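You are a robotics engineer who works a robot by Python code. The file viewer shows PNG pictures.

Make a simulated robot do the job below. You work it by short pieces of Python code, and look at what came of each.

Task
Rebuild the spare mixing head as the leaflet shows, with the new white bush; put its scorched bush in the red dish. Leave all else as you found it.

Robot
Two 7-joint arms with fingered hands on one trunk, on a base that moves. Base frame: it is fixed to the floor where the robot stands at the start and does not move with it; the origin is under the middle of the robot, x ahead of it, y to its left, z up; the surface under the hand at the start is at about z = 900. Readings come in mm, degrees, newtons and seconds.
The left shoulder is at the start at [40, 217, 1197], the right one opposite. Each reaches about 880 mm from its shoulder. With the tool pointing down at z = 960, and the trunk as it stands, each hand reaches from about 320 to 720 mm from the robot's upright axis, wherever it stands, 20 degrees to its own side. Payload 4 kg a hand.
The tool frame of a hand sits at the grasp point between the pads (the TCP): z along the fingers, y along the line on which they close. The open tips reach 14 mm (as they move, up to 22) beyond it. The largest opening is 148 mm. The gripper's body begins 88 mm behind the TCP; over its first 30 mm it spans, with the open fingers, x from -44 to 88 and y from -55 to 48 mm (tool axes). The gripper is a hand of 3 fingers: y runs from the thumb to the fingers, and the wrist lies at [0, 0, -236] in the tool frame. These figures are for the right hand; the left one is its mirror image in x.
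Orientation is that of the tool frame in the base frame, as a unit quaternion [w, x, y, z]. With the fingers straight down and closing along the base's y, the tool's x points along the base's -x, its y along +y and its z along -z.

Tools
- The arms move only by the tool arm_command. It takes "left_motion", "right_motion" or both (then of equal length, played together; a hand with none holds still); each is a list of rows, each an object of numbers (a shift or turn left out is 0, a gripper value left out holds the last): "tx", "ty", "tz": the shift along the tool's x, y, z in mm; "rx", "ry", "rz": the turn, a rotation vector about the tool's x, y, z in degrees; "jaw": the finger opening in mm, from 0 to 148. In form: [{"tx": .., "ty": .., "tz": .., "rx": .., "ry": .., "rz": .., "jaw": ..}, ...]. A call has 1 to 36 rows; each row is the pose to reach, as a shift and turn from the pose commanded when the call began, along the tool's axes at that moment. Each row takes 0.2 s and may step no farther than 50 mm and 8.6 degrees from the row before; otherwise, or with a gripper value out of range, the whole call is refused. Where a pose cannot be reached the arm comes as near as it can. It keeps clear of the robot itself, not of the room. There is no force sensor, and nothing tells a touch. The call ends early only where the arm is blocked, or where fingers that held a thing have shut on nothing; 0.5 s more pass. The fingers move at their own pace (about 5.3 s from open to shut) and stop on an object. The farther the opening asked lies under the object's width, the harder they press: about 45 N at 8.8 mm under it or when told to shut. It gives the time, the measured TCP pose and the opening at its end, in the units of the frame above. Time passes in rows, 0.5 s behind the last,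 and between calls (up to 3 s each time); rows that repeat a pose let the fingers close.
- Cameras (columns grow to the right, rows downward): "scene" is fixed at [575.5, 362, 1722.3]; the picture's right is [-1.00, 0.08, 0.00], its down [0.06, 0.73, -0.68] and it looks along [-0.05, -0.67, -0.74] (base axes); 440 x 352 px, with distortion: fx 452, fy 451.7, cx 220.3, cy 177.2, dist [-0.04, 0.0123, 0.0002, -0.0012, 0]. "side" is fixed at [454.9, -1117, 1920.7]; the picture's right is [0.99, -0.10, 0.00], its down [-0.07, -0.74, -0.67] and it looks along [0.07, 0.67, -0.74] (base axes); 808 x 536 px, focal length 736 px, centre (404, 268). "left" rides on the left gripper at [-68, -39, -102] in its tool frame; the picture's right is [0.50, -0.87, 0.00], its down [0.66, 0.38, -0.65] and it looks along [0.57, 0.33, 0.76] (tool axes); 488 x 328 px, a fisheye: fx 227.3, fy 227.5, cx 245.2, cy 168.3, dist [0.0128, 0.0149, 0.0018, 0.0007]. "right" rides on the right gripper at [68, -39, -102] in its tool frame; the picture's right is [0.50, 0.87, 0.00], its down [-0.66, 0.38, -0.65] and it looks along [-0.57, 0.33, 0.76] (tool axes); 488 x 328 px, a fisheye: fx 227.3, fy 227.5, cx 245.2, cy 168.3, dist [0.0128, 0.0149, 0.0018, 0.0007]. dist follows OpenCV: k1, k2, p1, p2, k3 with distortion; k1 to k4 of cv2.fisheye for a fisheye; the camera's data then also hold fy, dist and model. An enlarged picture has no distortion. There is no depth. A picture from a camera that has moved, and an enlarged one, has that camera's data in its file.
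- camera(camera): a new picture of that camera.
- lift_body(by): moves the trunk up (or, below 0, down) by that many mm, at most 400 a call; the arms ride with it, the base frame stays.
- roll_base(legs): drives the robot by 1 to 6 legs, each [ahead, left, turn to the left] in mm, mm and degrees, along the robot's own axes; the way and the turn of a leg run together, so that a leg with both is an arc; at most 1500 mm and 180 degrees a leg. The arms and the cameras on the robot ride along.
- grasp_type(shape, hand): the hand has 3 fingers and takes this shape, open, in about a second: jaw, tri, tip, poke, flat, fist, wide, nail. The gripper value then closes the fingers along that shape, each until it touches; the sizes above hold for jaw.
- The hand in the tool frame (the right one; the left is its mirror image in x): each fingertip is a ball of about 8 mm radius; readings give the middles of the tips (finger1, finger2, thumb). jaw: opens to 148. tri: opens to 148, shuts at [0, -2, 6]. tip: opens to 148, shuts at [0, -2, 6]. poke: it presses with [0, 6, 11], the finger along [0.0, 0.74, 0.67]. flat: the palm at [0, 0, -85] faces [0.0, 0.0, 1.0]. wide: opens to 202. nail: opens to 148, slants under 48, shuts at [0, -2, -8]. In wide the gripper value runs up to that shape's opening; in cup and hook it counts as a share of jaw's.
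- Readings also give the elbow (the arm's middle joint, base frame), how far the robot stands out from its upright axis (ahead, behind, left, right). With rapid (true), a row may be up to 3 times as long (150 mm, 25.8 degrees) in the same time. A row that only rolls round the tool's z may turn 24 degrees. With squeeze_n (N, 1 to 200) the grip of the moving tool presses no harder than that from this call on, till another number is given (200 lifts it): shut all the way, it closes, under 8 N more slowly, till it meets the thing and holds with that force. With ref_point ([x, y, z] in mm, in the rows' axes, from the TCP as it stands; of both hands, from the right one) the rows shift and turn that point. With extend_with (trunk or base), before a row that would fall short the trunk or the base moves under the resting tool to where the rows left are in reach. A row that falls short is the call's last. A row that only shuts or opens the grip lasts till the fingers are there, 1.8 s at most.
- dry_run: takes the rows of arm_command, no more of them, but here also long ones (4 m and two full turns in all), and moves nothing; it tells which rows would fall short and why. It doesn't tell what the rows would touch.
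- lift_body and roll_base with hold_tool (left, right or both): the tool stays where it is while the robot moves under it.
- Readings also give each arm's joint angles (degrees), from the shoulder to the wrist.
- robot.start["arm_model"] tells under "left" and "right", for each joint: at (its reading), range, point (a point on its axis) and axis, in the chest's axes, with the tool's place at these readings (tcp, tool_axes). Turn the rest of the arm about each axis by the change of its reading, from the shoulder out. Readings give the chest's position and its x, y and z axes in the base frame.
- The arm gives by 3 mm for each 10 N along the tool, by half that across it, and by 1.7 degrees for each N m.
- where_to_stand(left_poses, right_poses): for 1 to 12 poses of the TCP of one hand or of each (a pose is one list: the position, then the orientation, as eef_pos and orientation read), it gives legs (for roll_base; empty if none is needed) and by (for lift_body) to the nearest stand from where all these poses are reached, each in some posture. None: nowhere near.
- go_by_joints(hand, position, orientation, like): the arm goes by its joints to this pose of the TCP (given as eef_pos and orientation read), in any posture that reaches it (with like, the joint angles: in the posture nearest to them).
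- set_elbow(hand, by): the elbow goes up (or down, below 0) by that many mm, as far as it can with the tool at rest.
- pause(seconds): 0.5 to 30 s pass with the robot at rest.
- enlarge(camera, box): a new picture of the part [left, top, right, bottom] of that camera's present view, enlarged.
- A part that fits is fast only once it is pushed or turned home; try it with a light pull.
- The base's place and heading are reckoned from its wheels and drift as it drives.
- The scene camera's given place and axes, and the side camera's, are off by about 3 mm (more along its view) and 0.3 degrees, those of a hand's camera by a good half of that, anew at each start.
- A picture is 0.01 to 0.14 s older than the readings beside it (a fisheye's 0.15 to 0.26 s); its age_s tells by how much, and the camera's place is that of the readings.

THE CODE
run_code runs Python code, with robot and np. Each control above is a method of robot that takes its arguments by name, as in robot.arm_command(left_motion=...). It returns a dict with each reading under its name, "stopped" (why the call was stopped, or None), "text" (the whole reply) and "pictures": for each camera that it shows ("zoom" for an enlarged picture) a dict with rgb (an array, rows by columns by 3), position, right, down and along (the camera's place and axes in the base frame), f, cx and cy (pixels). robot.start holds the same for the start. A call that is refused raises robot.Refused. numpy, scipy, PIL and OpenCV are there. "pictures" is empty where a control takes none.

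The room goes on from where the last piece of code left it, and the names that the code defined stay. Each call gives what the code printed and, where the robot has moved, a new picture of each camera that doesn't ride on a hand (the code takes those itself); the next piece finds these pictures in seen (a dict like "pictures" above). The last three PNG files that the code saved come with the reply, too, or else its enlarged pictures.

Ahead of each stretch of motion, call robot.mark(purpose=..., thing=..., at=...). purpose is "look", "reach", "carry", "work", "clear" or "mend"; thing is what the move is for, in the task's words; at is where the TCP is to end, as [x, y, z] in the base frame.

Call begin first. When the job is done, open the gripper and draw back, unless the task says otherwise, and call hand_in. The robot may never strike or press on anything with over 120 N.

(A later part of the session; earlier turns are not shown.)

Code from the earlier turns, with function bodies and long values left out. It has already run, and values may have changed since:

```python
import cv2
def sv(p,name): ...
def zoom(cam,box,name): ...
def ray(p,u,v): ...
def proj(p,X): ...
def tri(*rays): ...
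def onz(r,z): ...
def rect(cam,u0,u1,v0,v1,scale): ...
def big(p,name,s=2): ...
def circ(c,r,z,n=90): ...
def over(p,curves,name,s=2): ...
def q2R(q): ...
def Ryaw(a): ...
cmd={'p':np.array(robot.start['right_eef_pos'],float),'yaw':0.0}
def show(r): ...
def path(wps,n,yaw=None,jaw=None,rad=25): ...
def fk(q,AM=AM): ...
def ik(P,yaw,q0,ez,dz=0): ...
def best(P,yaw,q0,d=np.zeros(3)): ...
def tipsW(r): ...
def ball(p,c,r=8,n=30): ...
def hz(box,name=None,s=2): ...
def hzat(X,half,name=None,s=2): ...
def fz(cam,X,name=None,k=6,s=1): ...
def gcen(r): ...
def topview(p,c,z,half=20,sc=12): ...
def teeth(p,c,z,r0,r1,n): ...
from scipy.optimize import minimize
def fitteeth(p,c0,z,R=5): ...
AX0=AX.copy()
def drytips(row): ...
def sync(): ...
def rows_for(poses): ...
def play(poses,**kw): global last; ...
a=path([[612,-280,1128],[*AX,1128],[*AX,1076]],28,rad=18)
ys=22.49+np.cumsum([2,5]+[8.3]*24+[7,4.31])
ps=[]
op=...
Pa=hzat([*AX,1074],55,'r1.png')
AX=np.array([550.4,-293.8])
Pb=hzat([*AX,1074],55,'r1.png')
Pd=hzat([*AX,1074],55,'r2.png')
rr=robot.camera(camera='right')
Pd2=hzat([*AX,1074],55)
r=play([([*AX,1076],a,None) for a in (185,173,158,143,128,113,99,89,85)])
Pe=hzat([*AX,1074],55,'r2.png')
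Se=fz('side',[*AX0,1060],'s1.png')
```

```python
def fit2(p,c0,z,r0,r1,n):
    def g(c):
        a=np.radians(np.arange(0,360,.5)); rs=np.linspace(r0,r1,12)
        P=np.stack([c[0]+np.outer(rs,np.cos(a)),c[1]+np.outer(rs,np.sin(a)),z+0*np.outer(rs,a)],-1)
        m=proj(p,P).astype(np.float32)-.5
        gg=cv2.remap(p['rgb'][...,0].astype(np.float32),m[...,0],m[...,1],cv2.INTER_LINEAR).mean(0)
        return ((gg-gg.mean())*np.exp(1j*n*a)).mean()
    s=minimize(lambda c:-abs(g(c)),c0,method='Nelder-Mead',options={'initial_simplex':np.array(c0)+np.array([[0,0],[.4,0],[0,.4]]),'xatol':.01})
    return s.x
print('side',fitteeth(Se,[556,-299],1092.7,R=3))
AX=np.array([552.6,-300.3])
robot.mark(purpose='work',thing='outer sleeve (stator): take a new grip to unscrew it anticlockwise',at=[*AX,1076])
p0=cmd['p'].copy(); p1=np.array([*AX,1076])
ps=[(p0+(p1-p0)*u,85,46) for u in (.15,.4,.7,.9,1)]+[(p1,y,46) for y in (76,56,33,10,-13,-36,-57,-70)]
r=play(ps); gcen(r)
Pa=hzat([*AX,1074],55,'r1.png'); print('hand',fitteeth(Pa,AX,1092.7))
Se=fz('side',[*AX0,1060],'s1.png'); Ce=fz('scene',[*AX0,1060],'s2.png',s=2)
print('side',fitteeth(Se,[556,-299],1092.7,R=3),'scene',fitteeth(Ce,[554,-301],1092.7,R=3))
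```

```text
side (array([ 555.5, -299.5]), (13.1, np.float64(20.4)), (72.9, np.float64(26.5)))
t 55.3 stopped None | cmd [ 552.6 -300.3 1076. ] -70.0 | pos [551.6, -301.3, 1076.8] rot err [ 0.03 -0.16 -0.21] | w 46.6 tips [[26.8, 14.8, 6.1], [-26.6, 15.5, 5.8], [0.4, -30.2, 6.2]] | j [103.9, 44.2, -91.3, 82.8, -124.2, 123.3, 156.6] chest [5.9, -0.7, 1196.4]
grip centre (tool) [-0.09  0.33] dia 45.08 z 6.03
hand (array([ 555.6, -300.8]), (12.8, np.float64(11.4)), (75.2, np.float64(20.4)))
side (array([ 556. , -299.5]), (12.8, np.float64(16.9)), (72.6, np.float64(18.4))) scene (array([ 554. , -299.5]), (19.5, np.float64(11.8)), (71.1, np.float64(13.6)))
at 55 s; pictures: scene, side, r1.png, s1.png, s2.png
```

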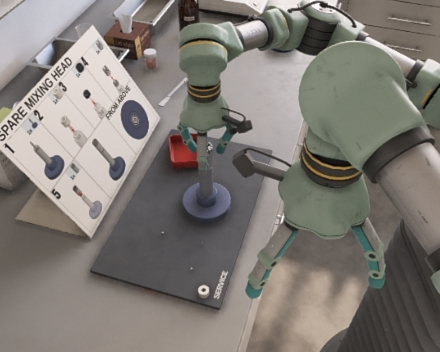

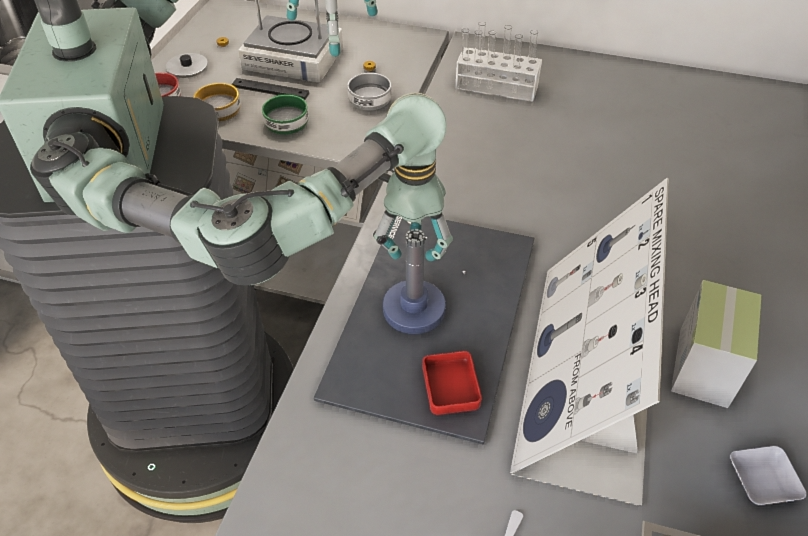

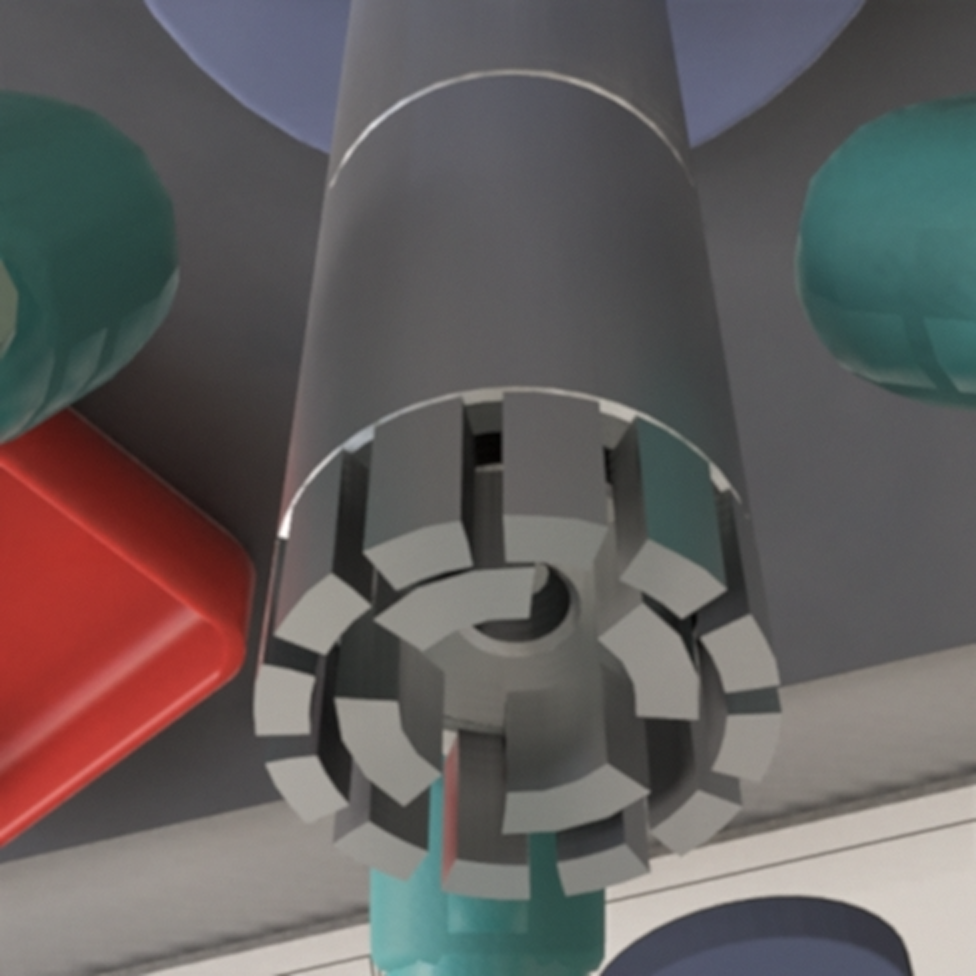

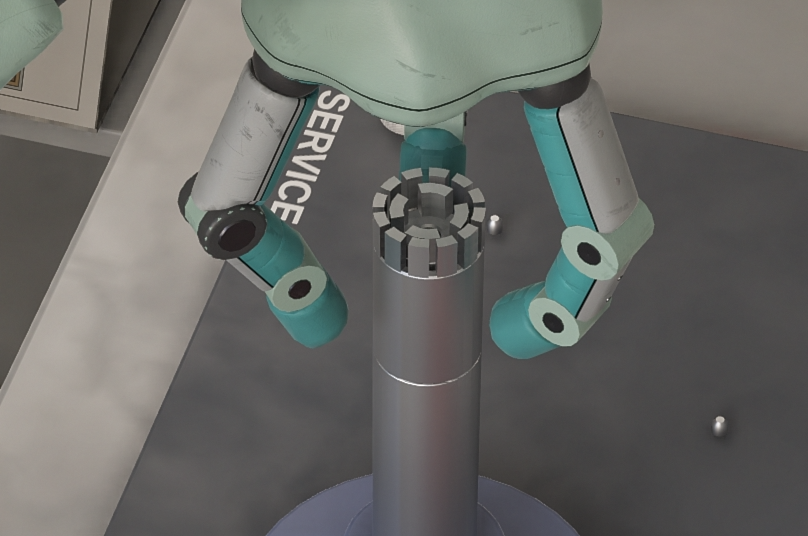

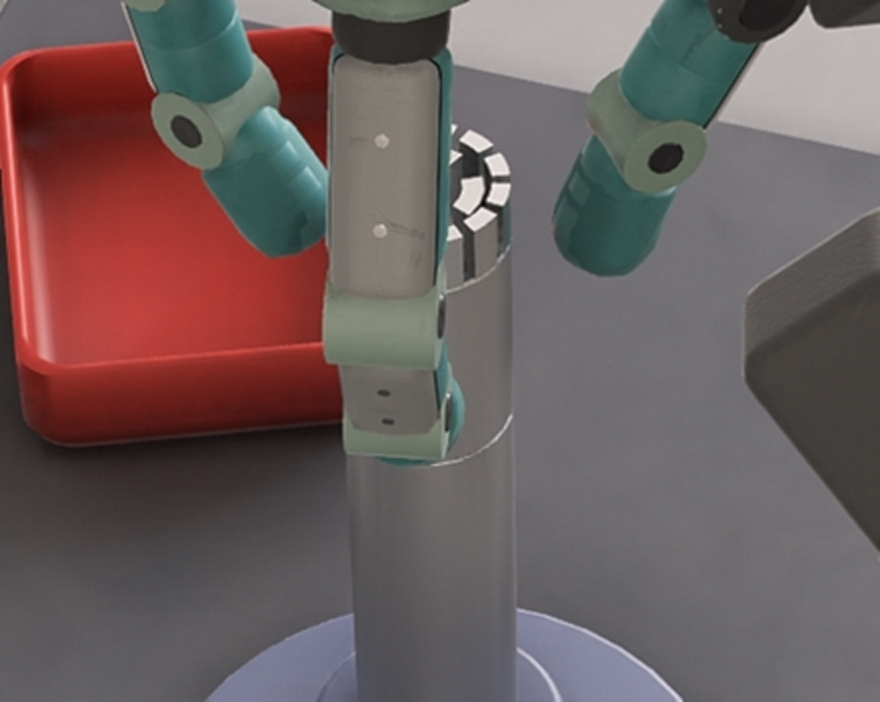

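```python
AX=np.array([553.0,-299.8])
r=play([([*AX,1076],-70,20)]*2,squeeze_n=15); gcen(r)
Pb=hzat([*AX,1074],55); f0=fitteeth(Pb,AX,1092.7); print(f0)
robot.mark(purpose='work',thing='outer sleeve (stator): unscrew it anticlockwise',at=[*AX,1077])
r=play([([*AX,1076],a,None) for a in (-66,-58,-50,-45)]); gcen(r)
Pd=hzat([*AX,1074],55,'r2.png'); print(fitteeth(Pd,AX,1092.7))
Sd=fz('side',[*AX0,1060],'s1.png'); print('side',fitteeth(Sd,[556,-299],1092.7,R=3))
```

```text
t 57.0 stopped None | cmd [ 553.  -299.8 1076. ] -70.0 | pos [552.5, -299.7, 1074.7] rot err [ 0.07  0.09 -0.21] | w 28.3 tips [[17.7, 10.3, 5.6], [-18.8, 10.1, 4.3], [0.2, -19.1, 4.7]] | j [103.8, 44.2, -91.2, 82.9, -124.1, 123.2, 156.7] chest [6.3, -0.7, 1196.4]
grip centre (tool) [-0.5   1.23] dia 24.68 z 4.87
(array([ 556. , -300.8]), (13.0, np.float64(10.5)), (75.5, np.float64(18.1)))
t 58.4 stopped None | cmd [ 553.  -299.8 1076. ] -45.0 | pos [552.3, -300.0, 1075.1] rot err [ 0.32 -0.13 -0.54] | w 27.8 tips [[14.9, 14.4, 5.3], [-19.4, 6.1, 5.5], [0.2, -19.1, 4.7]] | j [105.6, 44.0, -94.2, 82.8, -121.2, 120.7, 133.4] chest [5.2, -2.1, 1196.6]
grip centre (tool) [-0.    0.96] dia 24.13 z 5.17
(array([ 555.5, -300.3]), (13.3, np.float64(9.8)), (73.7, np.float64(15.3)))
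side (array([ 555.5, -299.5]), (13.3, np.float64(18.0)), (71.9, np.float64(21.7)))
at 58 s; pictures: scene, side, r2.png, s1.png
```

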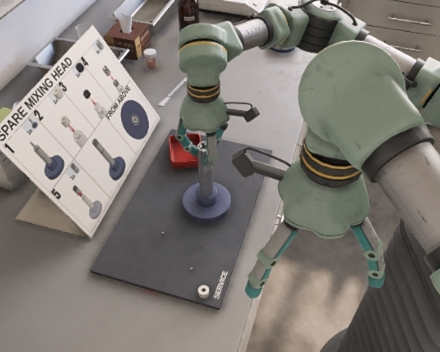

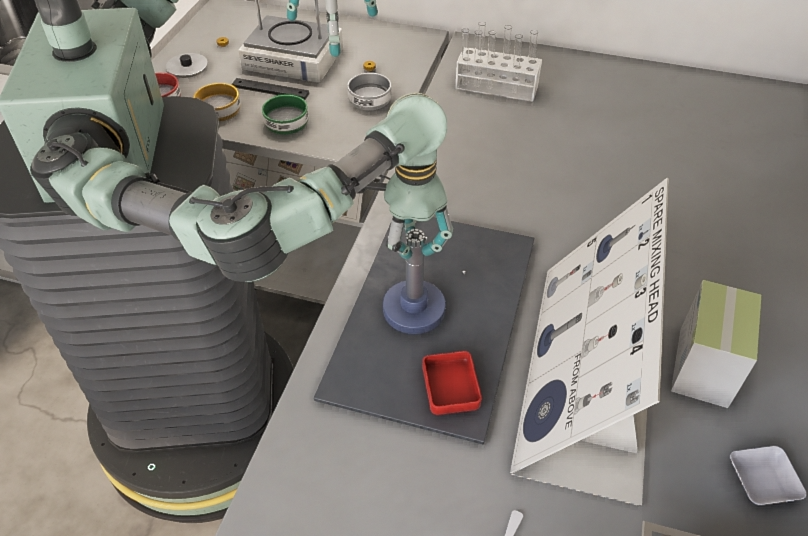

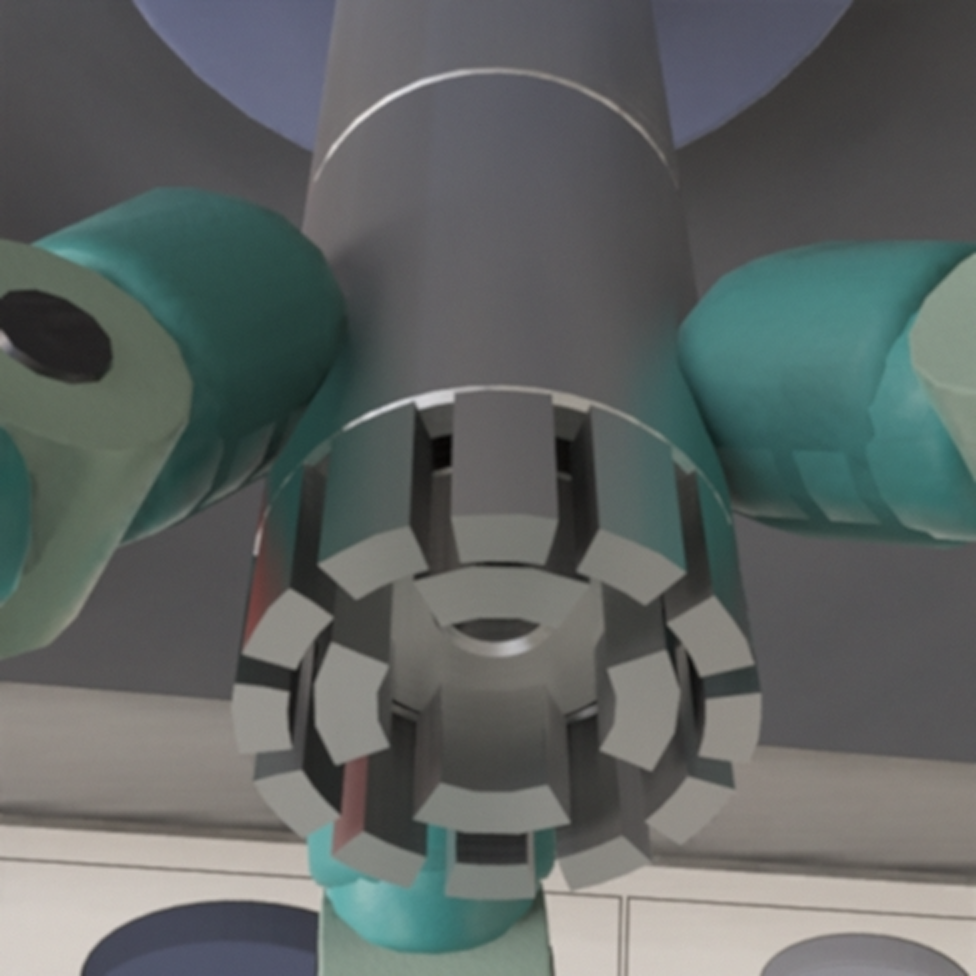

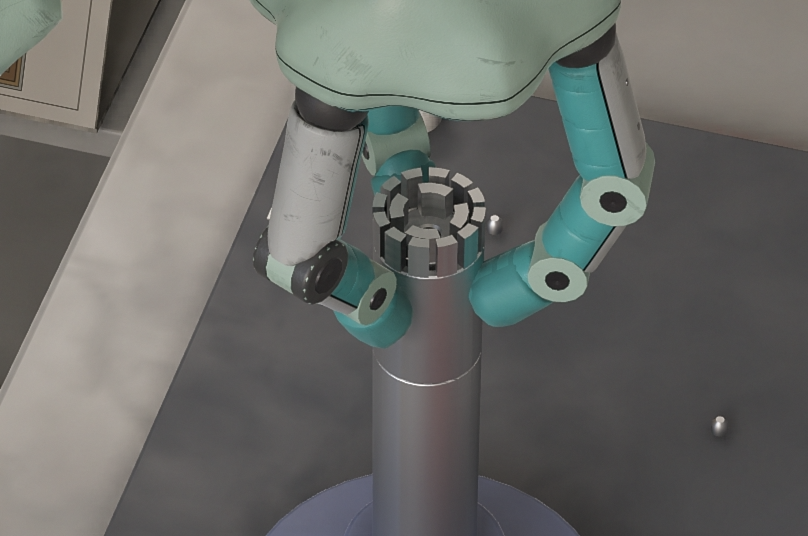

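```python
r=play([([*AX,1075],a,15) for a in (-43,-38,-32,-26,-21,-19)],squeeze_n=22); gcen(r)
Pd=hzat([*AX,1074],55,'r2.png'); print(fitteeth(Pd,AX,1091.7))
Sd=fz('side',[*AX0,1060],'s1.png'); print('side',fitteeth(Sd,[556,-299],1092.7,R=3))
Ce=fz('scene',[*AX0,1060],'s2.png',s=2); print('scene',fitteeth(Ce,[553.5,-301],1092.7,R=3))
```

```text
t 60.4 stopped None | cmd [ 553.  -299.8 1075. ] -19.0 | pos [555.1, -299.8, 1075.6] rot err [ 0.08 -0.24  0.36] | w 27.4 tips [[19.4, 8.3, 5.2], [-12.6, 12.0, 4.1], [-0.1, -20.0, 4.6]] | j [107.5, 43.8, -97.3, 82.7, -118.4, 118.1, 107.6] chest [6.7, -1.9, 1197.1]
grip centre (tool) [ 2.15 -0.68] dia 22.9 z 4.63
(array([ 551. , -298.8]), (1.1, np.float64(8.9)), (71.3, np.float64(15.5)))
side (array([ 555., -299.]), (1.5, np.float64(9.3)), (66.2, np.float64(11.3)))
scene (array([ 553. , -300.5]), (0.6, np.float64(25.8)), (74.6, np.float64(25.9)))
at 60 s; pictures: scene, side, r2.png, s1.png, s2.png
```

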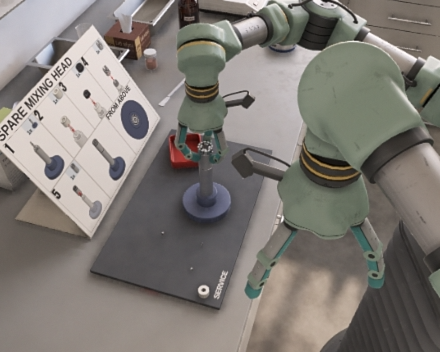

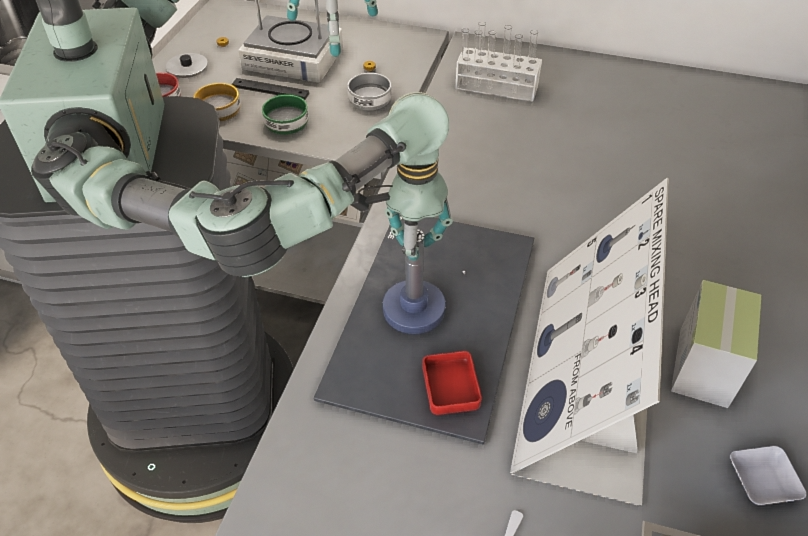

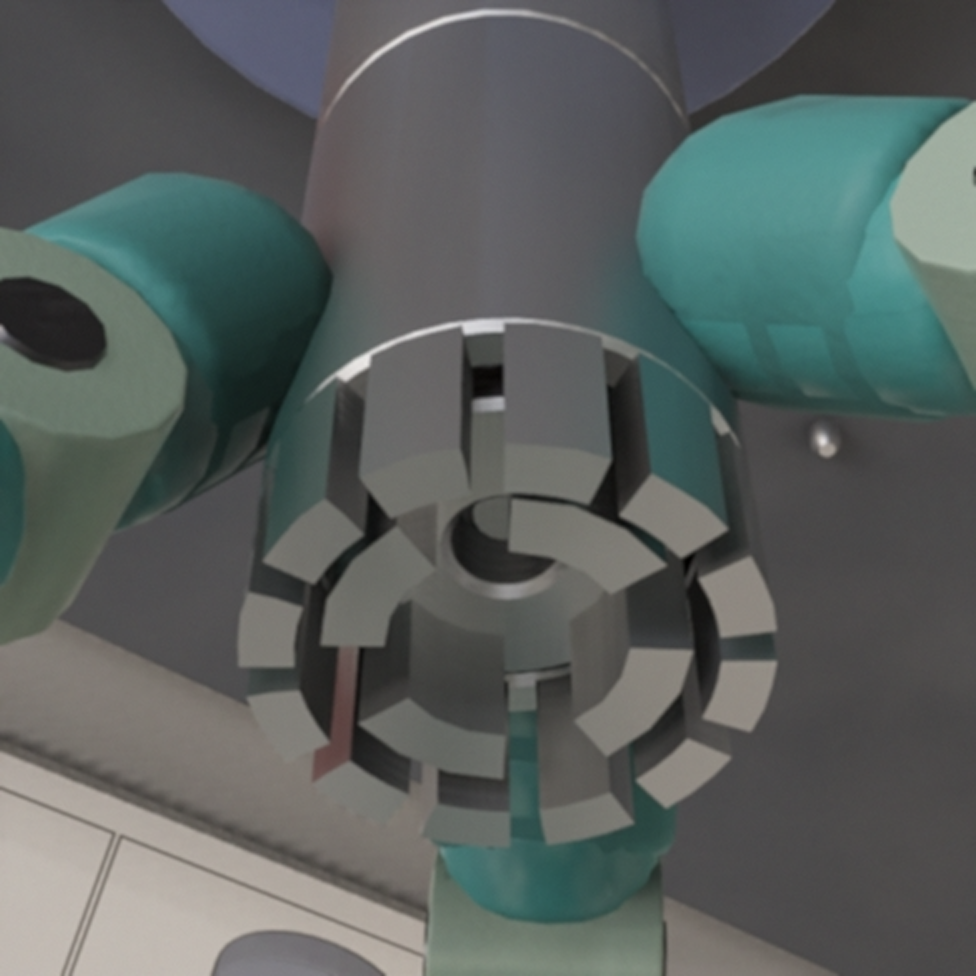

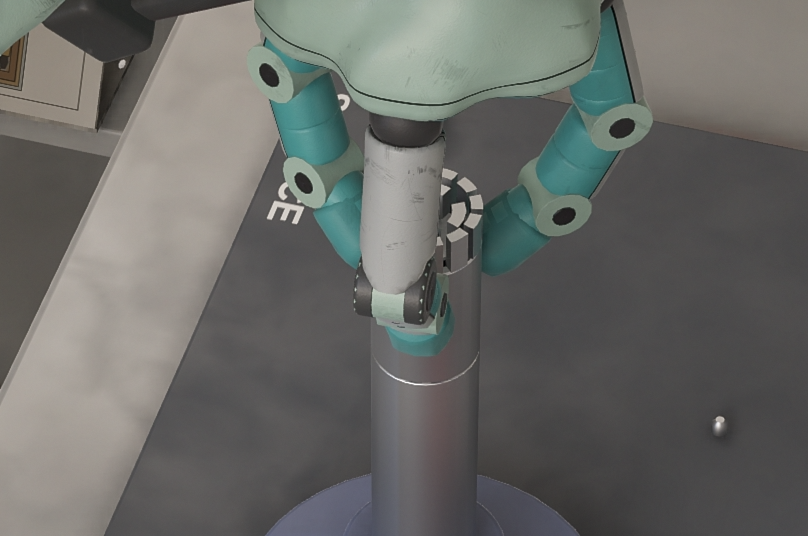

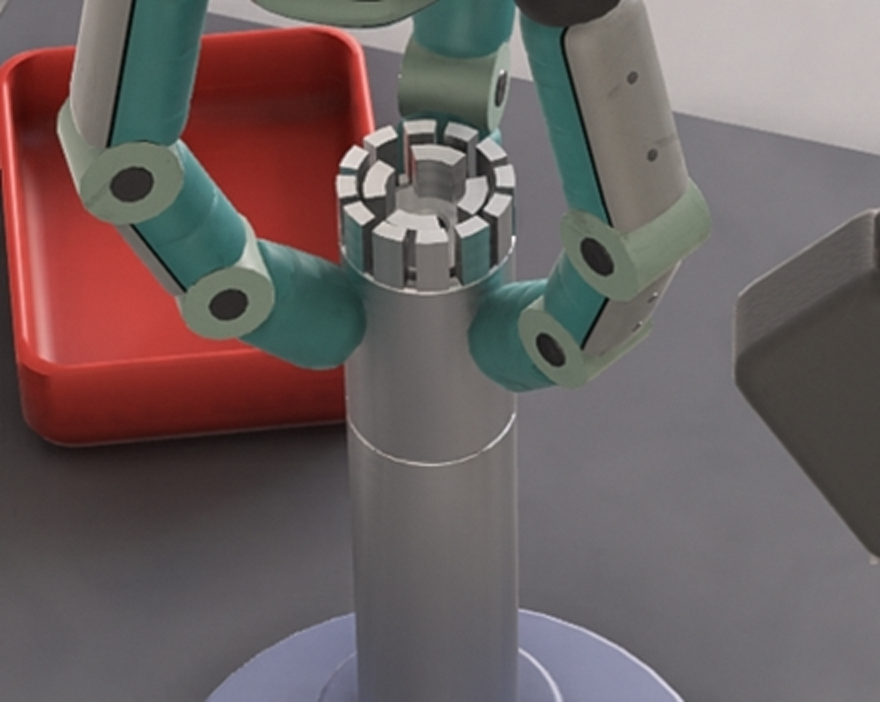

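```python
def twist(y1,z1=None,step=15,jaw=None):
    y0=cmd['yaw']; z0=cmd['p'][2]; z1=z0 if z1 is None else z1
    n=int(np.ceil(abs(y1-y0)/step))+1; w=np.r_[.5,np.ones(n-2),.5] if n>2 else np.ones(n); u=np.cumsum(w)/w.sum()
    return [([*AX,z0+(z1-z0)*k],y0+(y1-y0)*k,jaw) for k in u]
def look(z=1074,zt=1092.7):
    global Pd,Sd,Ce
    Pd=hzat([*AX,z],55,'r2.png'); print('hand',fitteeth(Pd,AX,zt))
    Sd=fz('side',[*AX0,1060],'s1.png'); print('side',fitteeth(Sd,AX+[2.8,.3],1092.7,R=3))
    Ce=fz('scene',[*AX0,1060],'s2.png',s=2); print('scene',fitteeth(Ce,AX+[.5,-1],1092.7,R=3))
r=play(twist(56,1076.3,12),squeeze_n=12); gcen(r); look()
```

```text
t 62.6 stopped None | cmd [ 553.  -299.8 1076.3] 56.0 | pos [551.4, -297.1, 1075.8] rot err [0.1  0.05 0.05] | w 28.1 tips [[17.2, 10.0, 5.4], [-16.7, 8.0, 5.5], [0.7, -20.4, 5.3]] | j [111.7, 43.0, -104.9, 82.5, -111.4, 112.5, 34.8] chest [5.6, -0.9, 1195.8]
grip centre (tool) [ 0.83 -0.79] dia 23.22 z 5.4
hand (array([ 553.5, -299.3]), (2.7, np.float64(13.8)), (71.7, np.float64(18.6)))
side (array([ 555.8, -299. ]), (2.4, np.float64(12.3)), (82.1, np.float64(6.1)))
scene (array([ 554. , -300.8]), (3.2, np.float64(14.8)), (75.6, np.float64(1.9)))
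at 63 s; pictures: scene, side, r2.png, s1.png, s2.png
```

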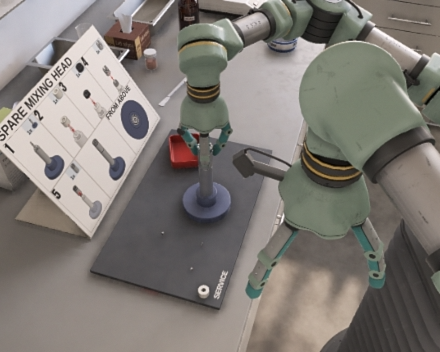

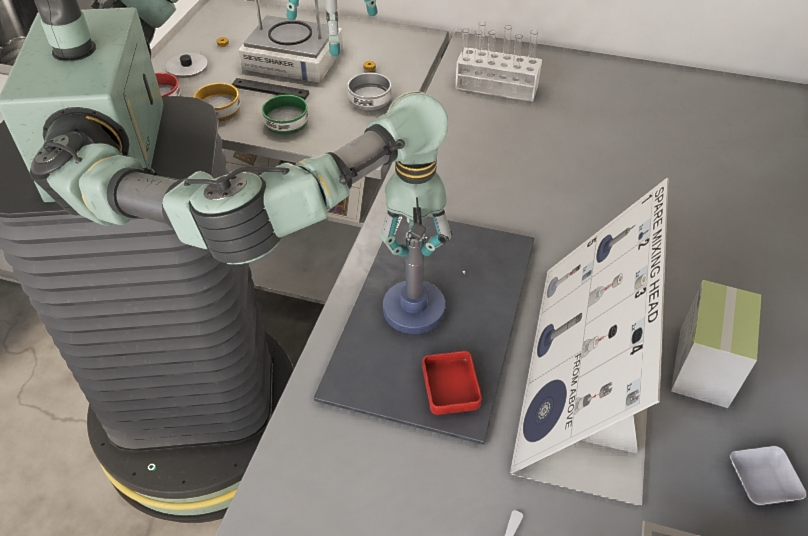

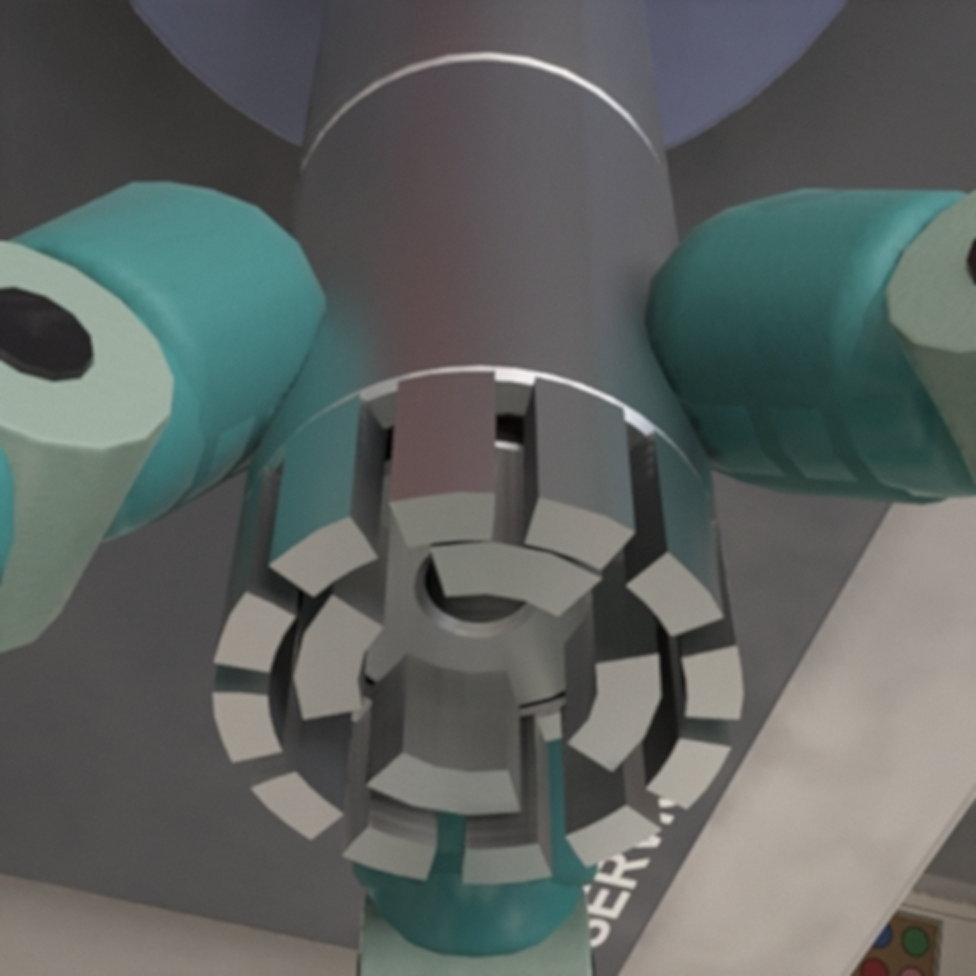

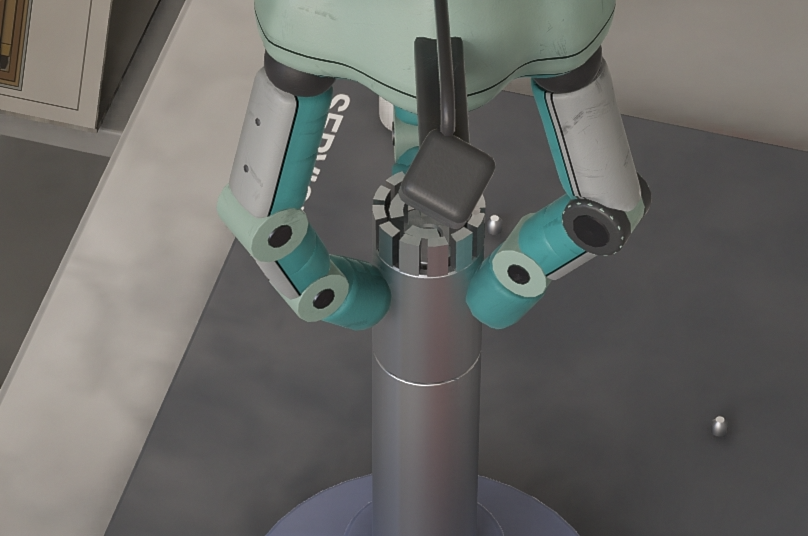

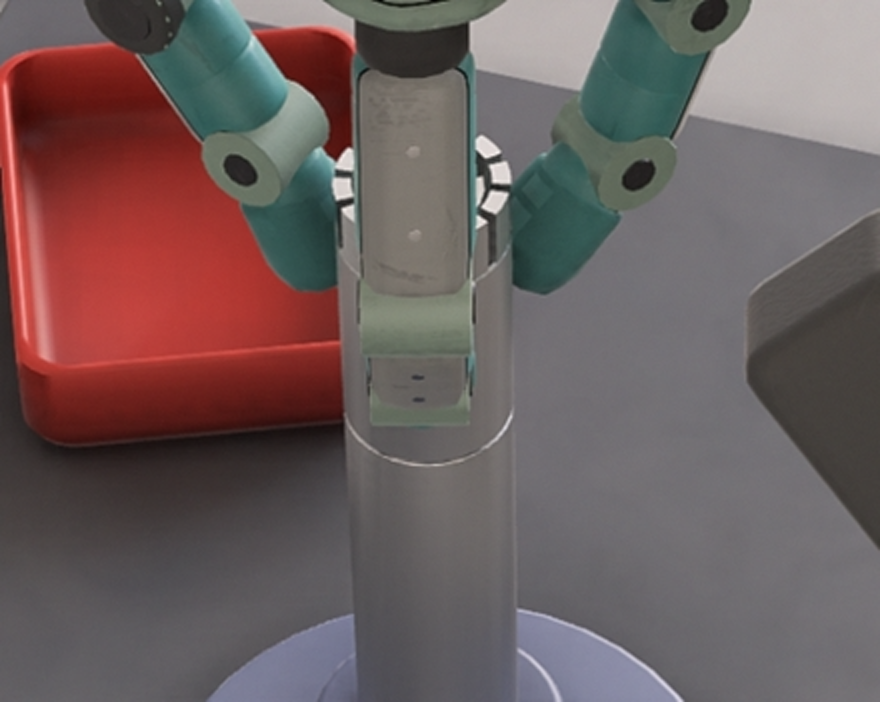

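```python
r=play(twist(256,1077.3,16)); gcen(r); look(1075)
```

```text
t 66.2 stopped None | cmd [ 553.  -299.8 1077.3] 256.0 | pos [551.9, -298.8, 1076.9] rot err [-0.14  0.18  0.19] | w 28.2 tips [[17.9, 8.0, 5.2], [-18.8, 9.1, 5.0], [0.1, -20.0, 4.7]] | j [118.9, 40.8, -117.8, 82.3, -100.1, 103.2, -163.1] chest [5.9, -1.2, 1195.8]
grip centre (tool) [-0.7   0.17] dia 24.37 z 4.97
hand (array([ 553. , -302.8]), (17.8, np.float64(17.5)), (71.3, np.float64(18.4)))
side (array([ 555.8, -298.5]), (18.1, np.float64(15.8)), (75.2, np.float64(15.0)))
scene (array([ 553.5, -301.3]), (18.5, np.float64(27.2)), (72.5, np.float64(20.3)))
at 66 s; pictures: scene, side, r2.png, s1.png, s2.png
```

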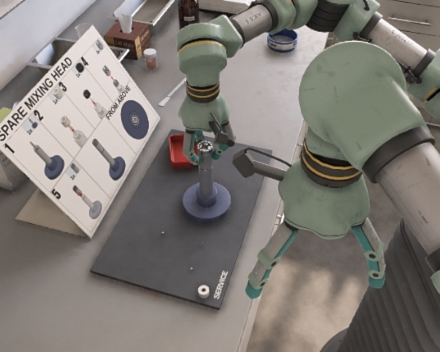

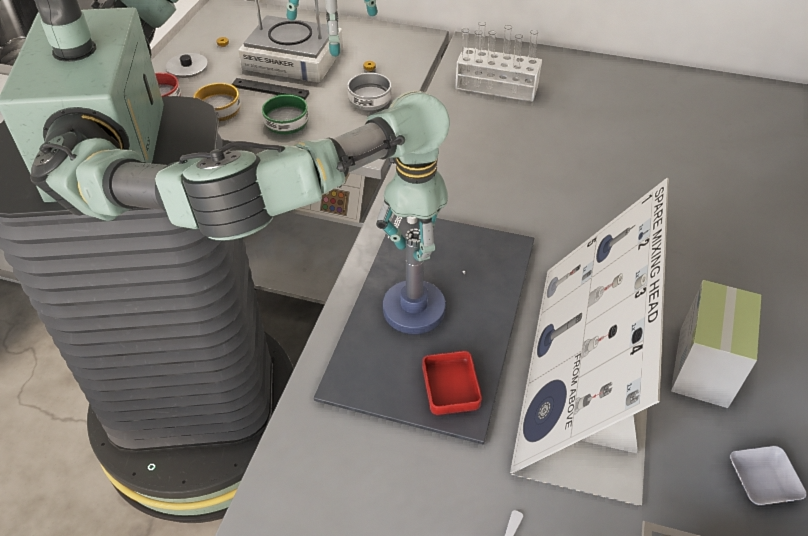

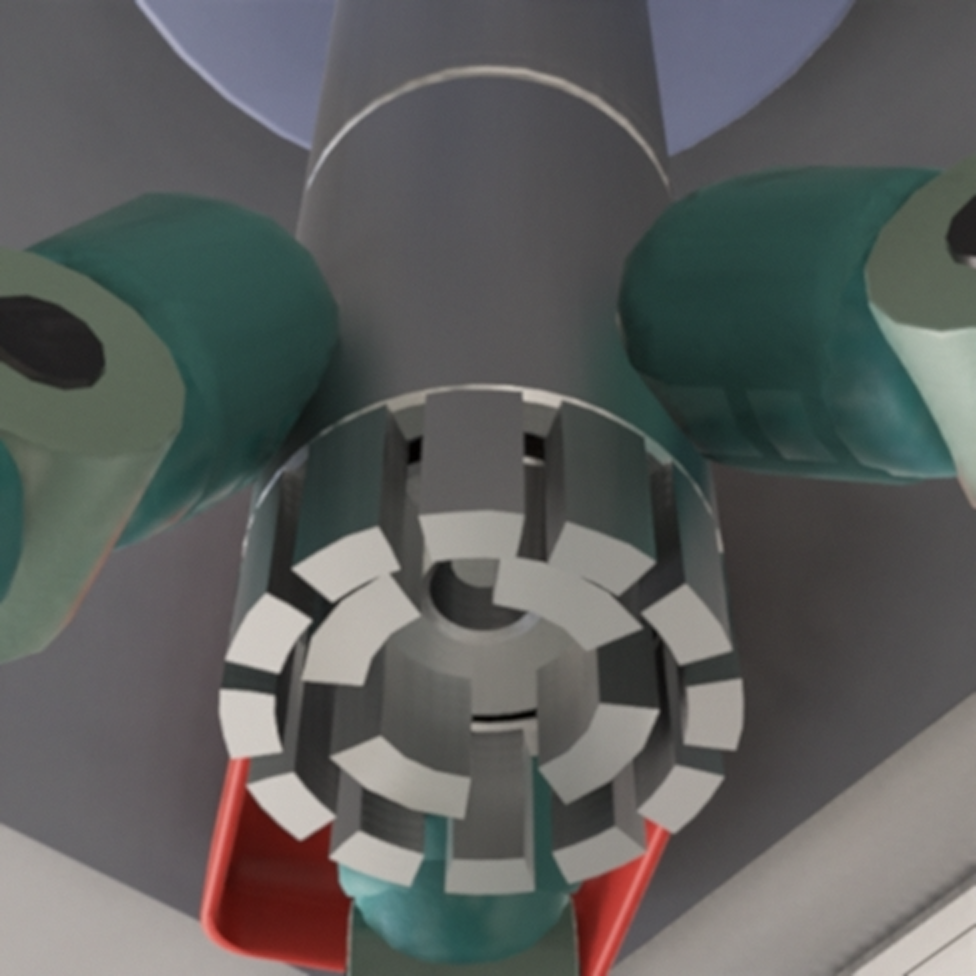

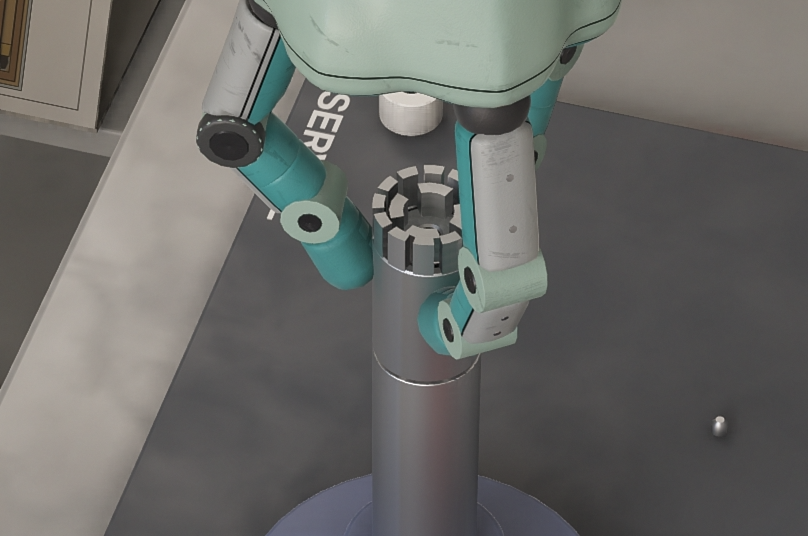

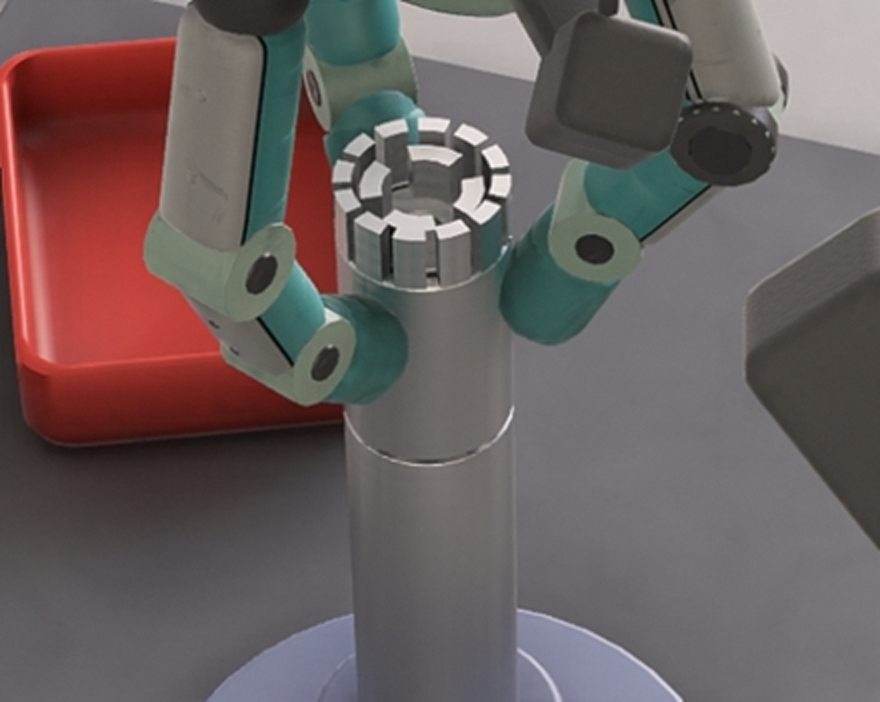

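```python
def rewind(y1,z,opn,cl,sq):
    y0=cmd['yaw']
    ps=[([*AX,z],y0,opn)]*2; save=cmd['p'].copy(); cmd['p']=np.array([*AX,z]); ps+=twist(y1,z,23,opn); cmd['p']=save
    ps+=[([*AX,z],y1,cl)]
    return play(ps,squeeze_n=sq)
r=rewind(-74,1077,38,18,12); gcen(r)
r=play(twist(256,1079.5,18)); gcen(r); look(1076)
```

```text
t 71.8 stopped None | cmd [ 553.  -299.8 1077. ] -74.0 | pos [552.3, -299.8, 1077.3] rot err [ 0.18 -0.14  0.17] | w 26.0 tips [[18.3, 10.2, 6.3], [-16.8, 9.3, 5.3], [-0.2, -20.4, 6.1]] | j [104.9, 43.9, -92.7, 82.4, -122.7, 122.4, 160.6] chest [5.8, -1.4, 1195.3]
grip centre (tool) [ 1.01 -0.24] dia 24.4 z 5.9
t 76.4 stopped None | cmd [ 553.  -299.8 1079.5] 256.0 | pos [552.6, -299.2, 1078.4] rot err [ 0.02  0.16 -0.06] | w 25.2 tips [[18.3, 10.2, 6.3], [-16.6, 8.7, 5.9], [-0.2, -20.4, 6.1]] | j [119.4, 40.8, -118.2, 82.2, -99.6, 103.2, -163.1] chest [5.9, -1.6, 1195.6]
grip centre (tool) [ 1.27 -0.4 ] dia 24.11 z 6.1
hand (array([ 553.5, -302.3]), (16.1, np.float64(13.6)), (72.6, np.float64(18.0)))
side (array([ 555.8, -297.5]), (15.2, np.float64(13.6)), (78.1, np.float64(8.1)))
scene (array([ 553.5, -302.3]), (15.7, np.float64(25.8)), (72.3, np.float64(9.0)))
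at 76 s; pictures: scene, side, r2.png, s1.png, s2.png
```

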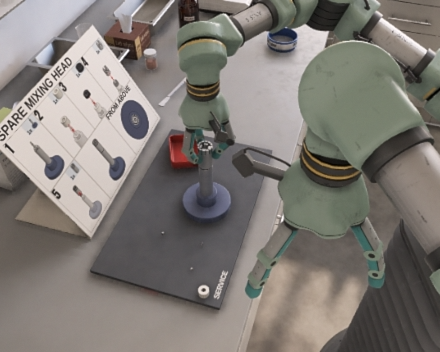

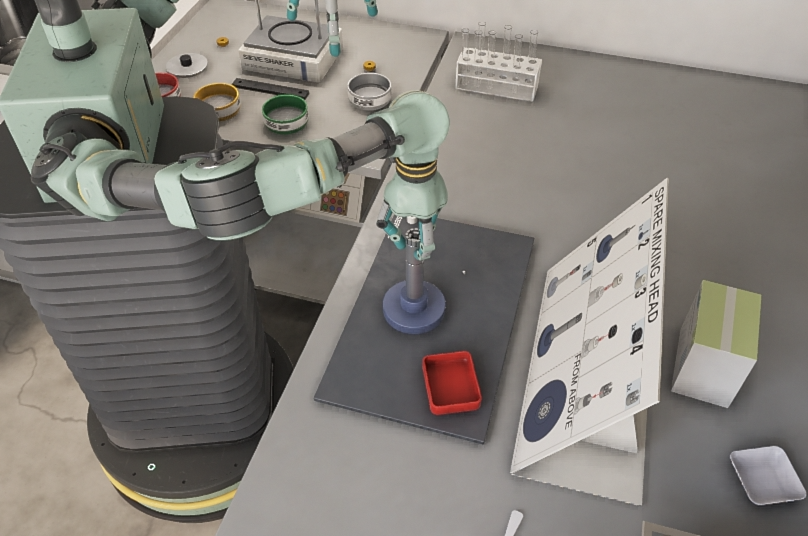

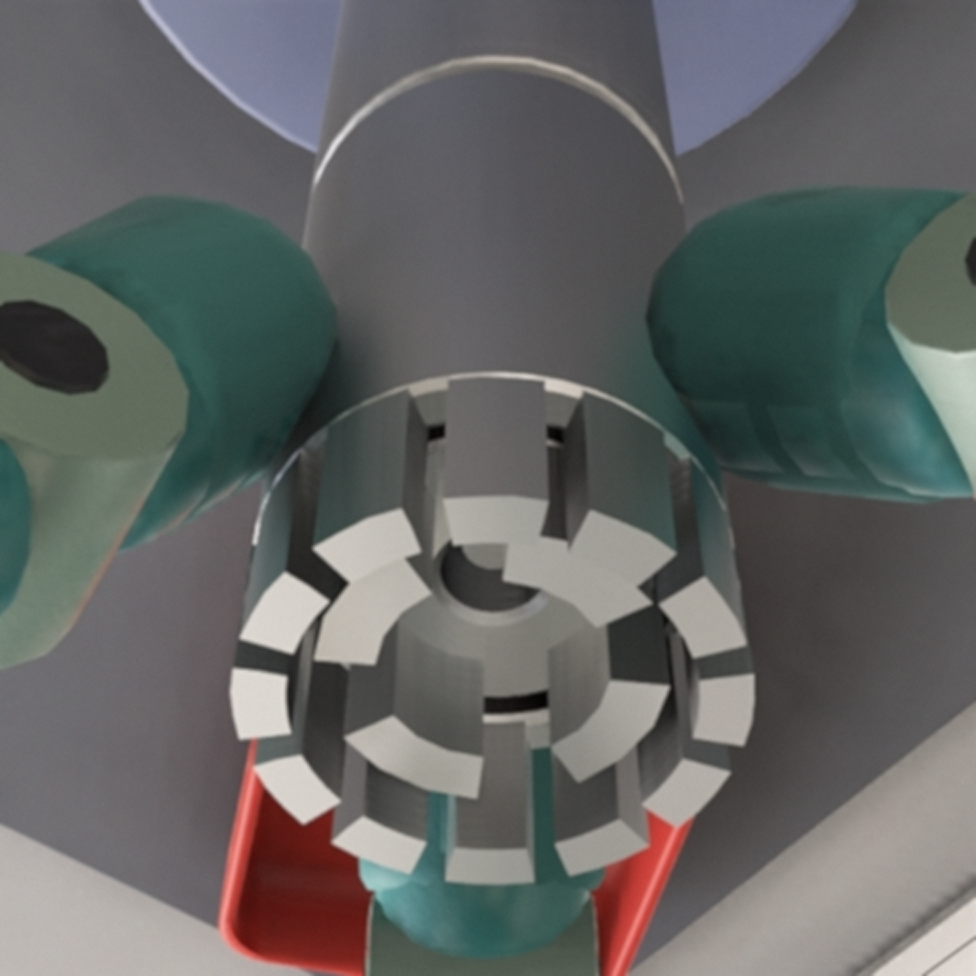

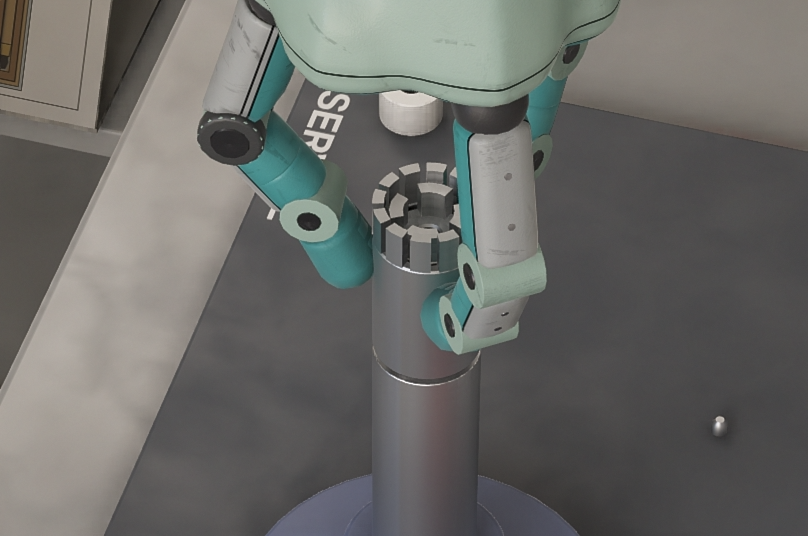

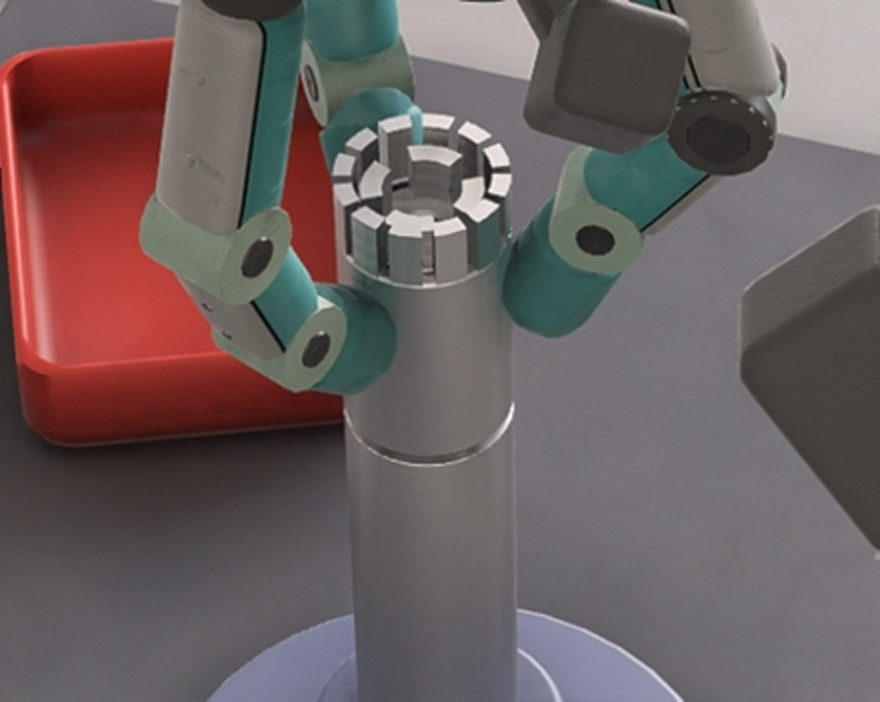

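```python
r=rewind(-74,1078,38,18,12); gcen(r)
r=play(twist(256,1082,20)); gcen(r); look(1078)
```

```text
t 81.5 stopped None | cmd [ 553.  -299.8 1078. ] -74.0 | pos [551.7, -299.2, 1078.2] rot err [ 0.02 -0.16  0.01] | w 27.3 tips [[17.8, 10.1, 5.3], [-16.7, 10.1, 6.1], [-0.1, -19.8, 5.7]] | j [105.3, 43.9, -93.3, 82.5, -122.3, 121.9, 161.0] chest [6.8, -1.5, 1197.3]
grip centre (tool) [0.55 0.12] dia 23.86 z 5.7
t 85.7 stopped None | cmd [ 553.  -299.8 1082. ] 256.0 | pos [552.2, -299.4, 1079.1] rot err [-0.21  0.27  0.03] | w 25.5 tips [[18.3, 10.7, 5.8], [-16.7, 10.1, 6.1], [-0.1, -19.8, 5.7]] | j [119.7, 40.7, -118.5, 82.4, -99.5, 103.3, -163.1] chest [7.0, -1.2, 1196.1]
grip centre (tool) [0.97 0.35] dia 24.36 z 5.87
hand (array([ 554. , -301.8]), (28.3, np.float64(8.7)), (74.2, np.float64(27.5)))
side (array([ 555.8, -296.5]), (13.4, np.float64(13.3)), (84.0, np.float64(2.7)))
scene (array([ 553.5, -303.3]), (14.0, np.float64(24.9)), (80.4, np.float64(2.2)))
at 86 s; pictures: scene, side, r2.png, s1.png, s2.png
```

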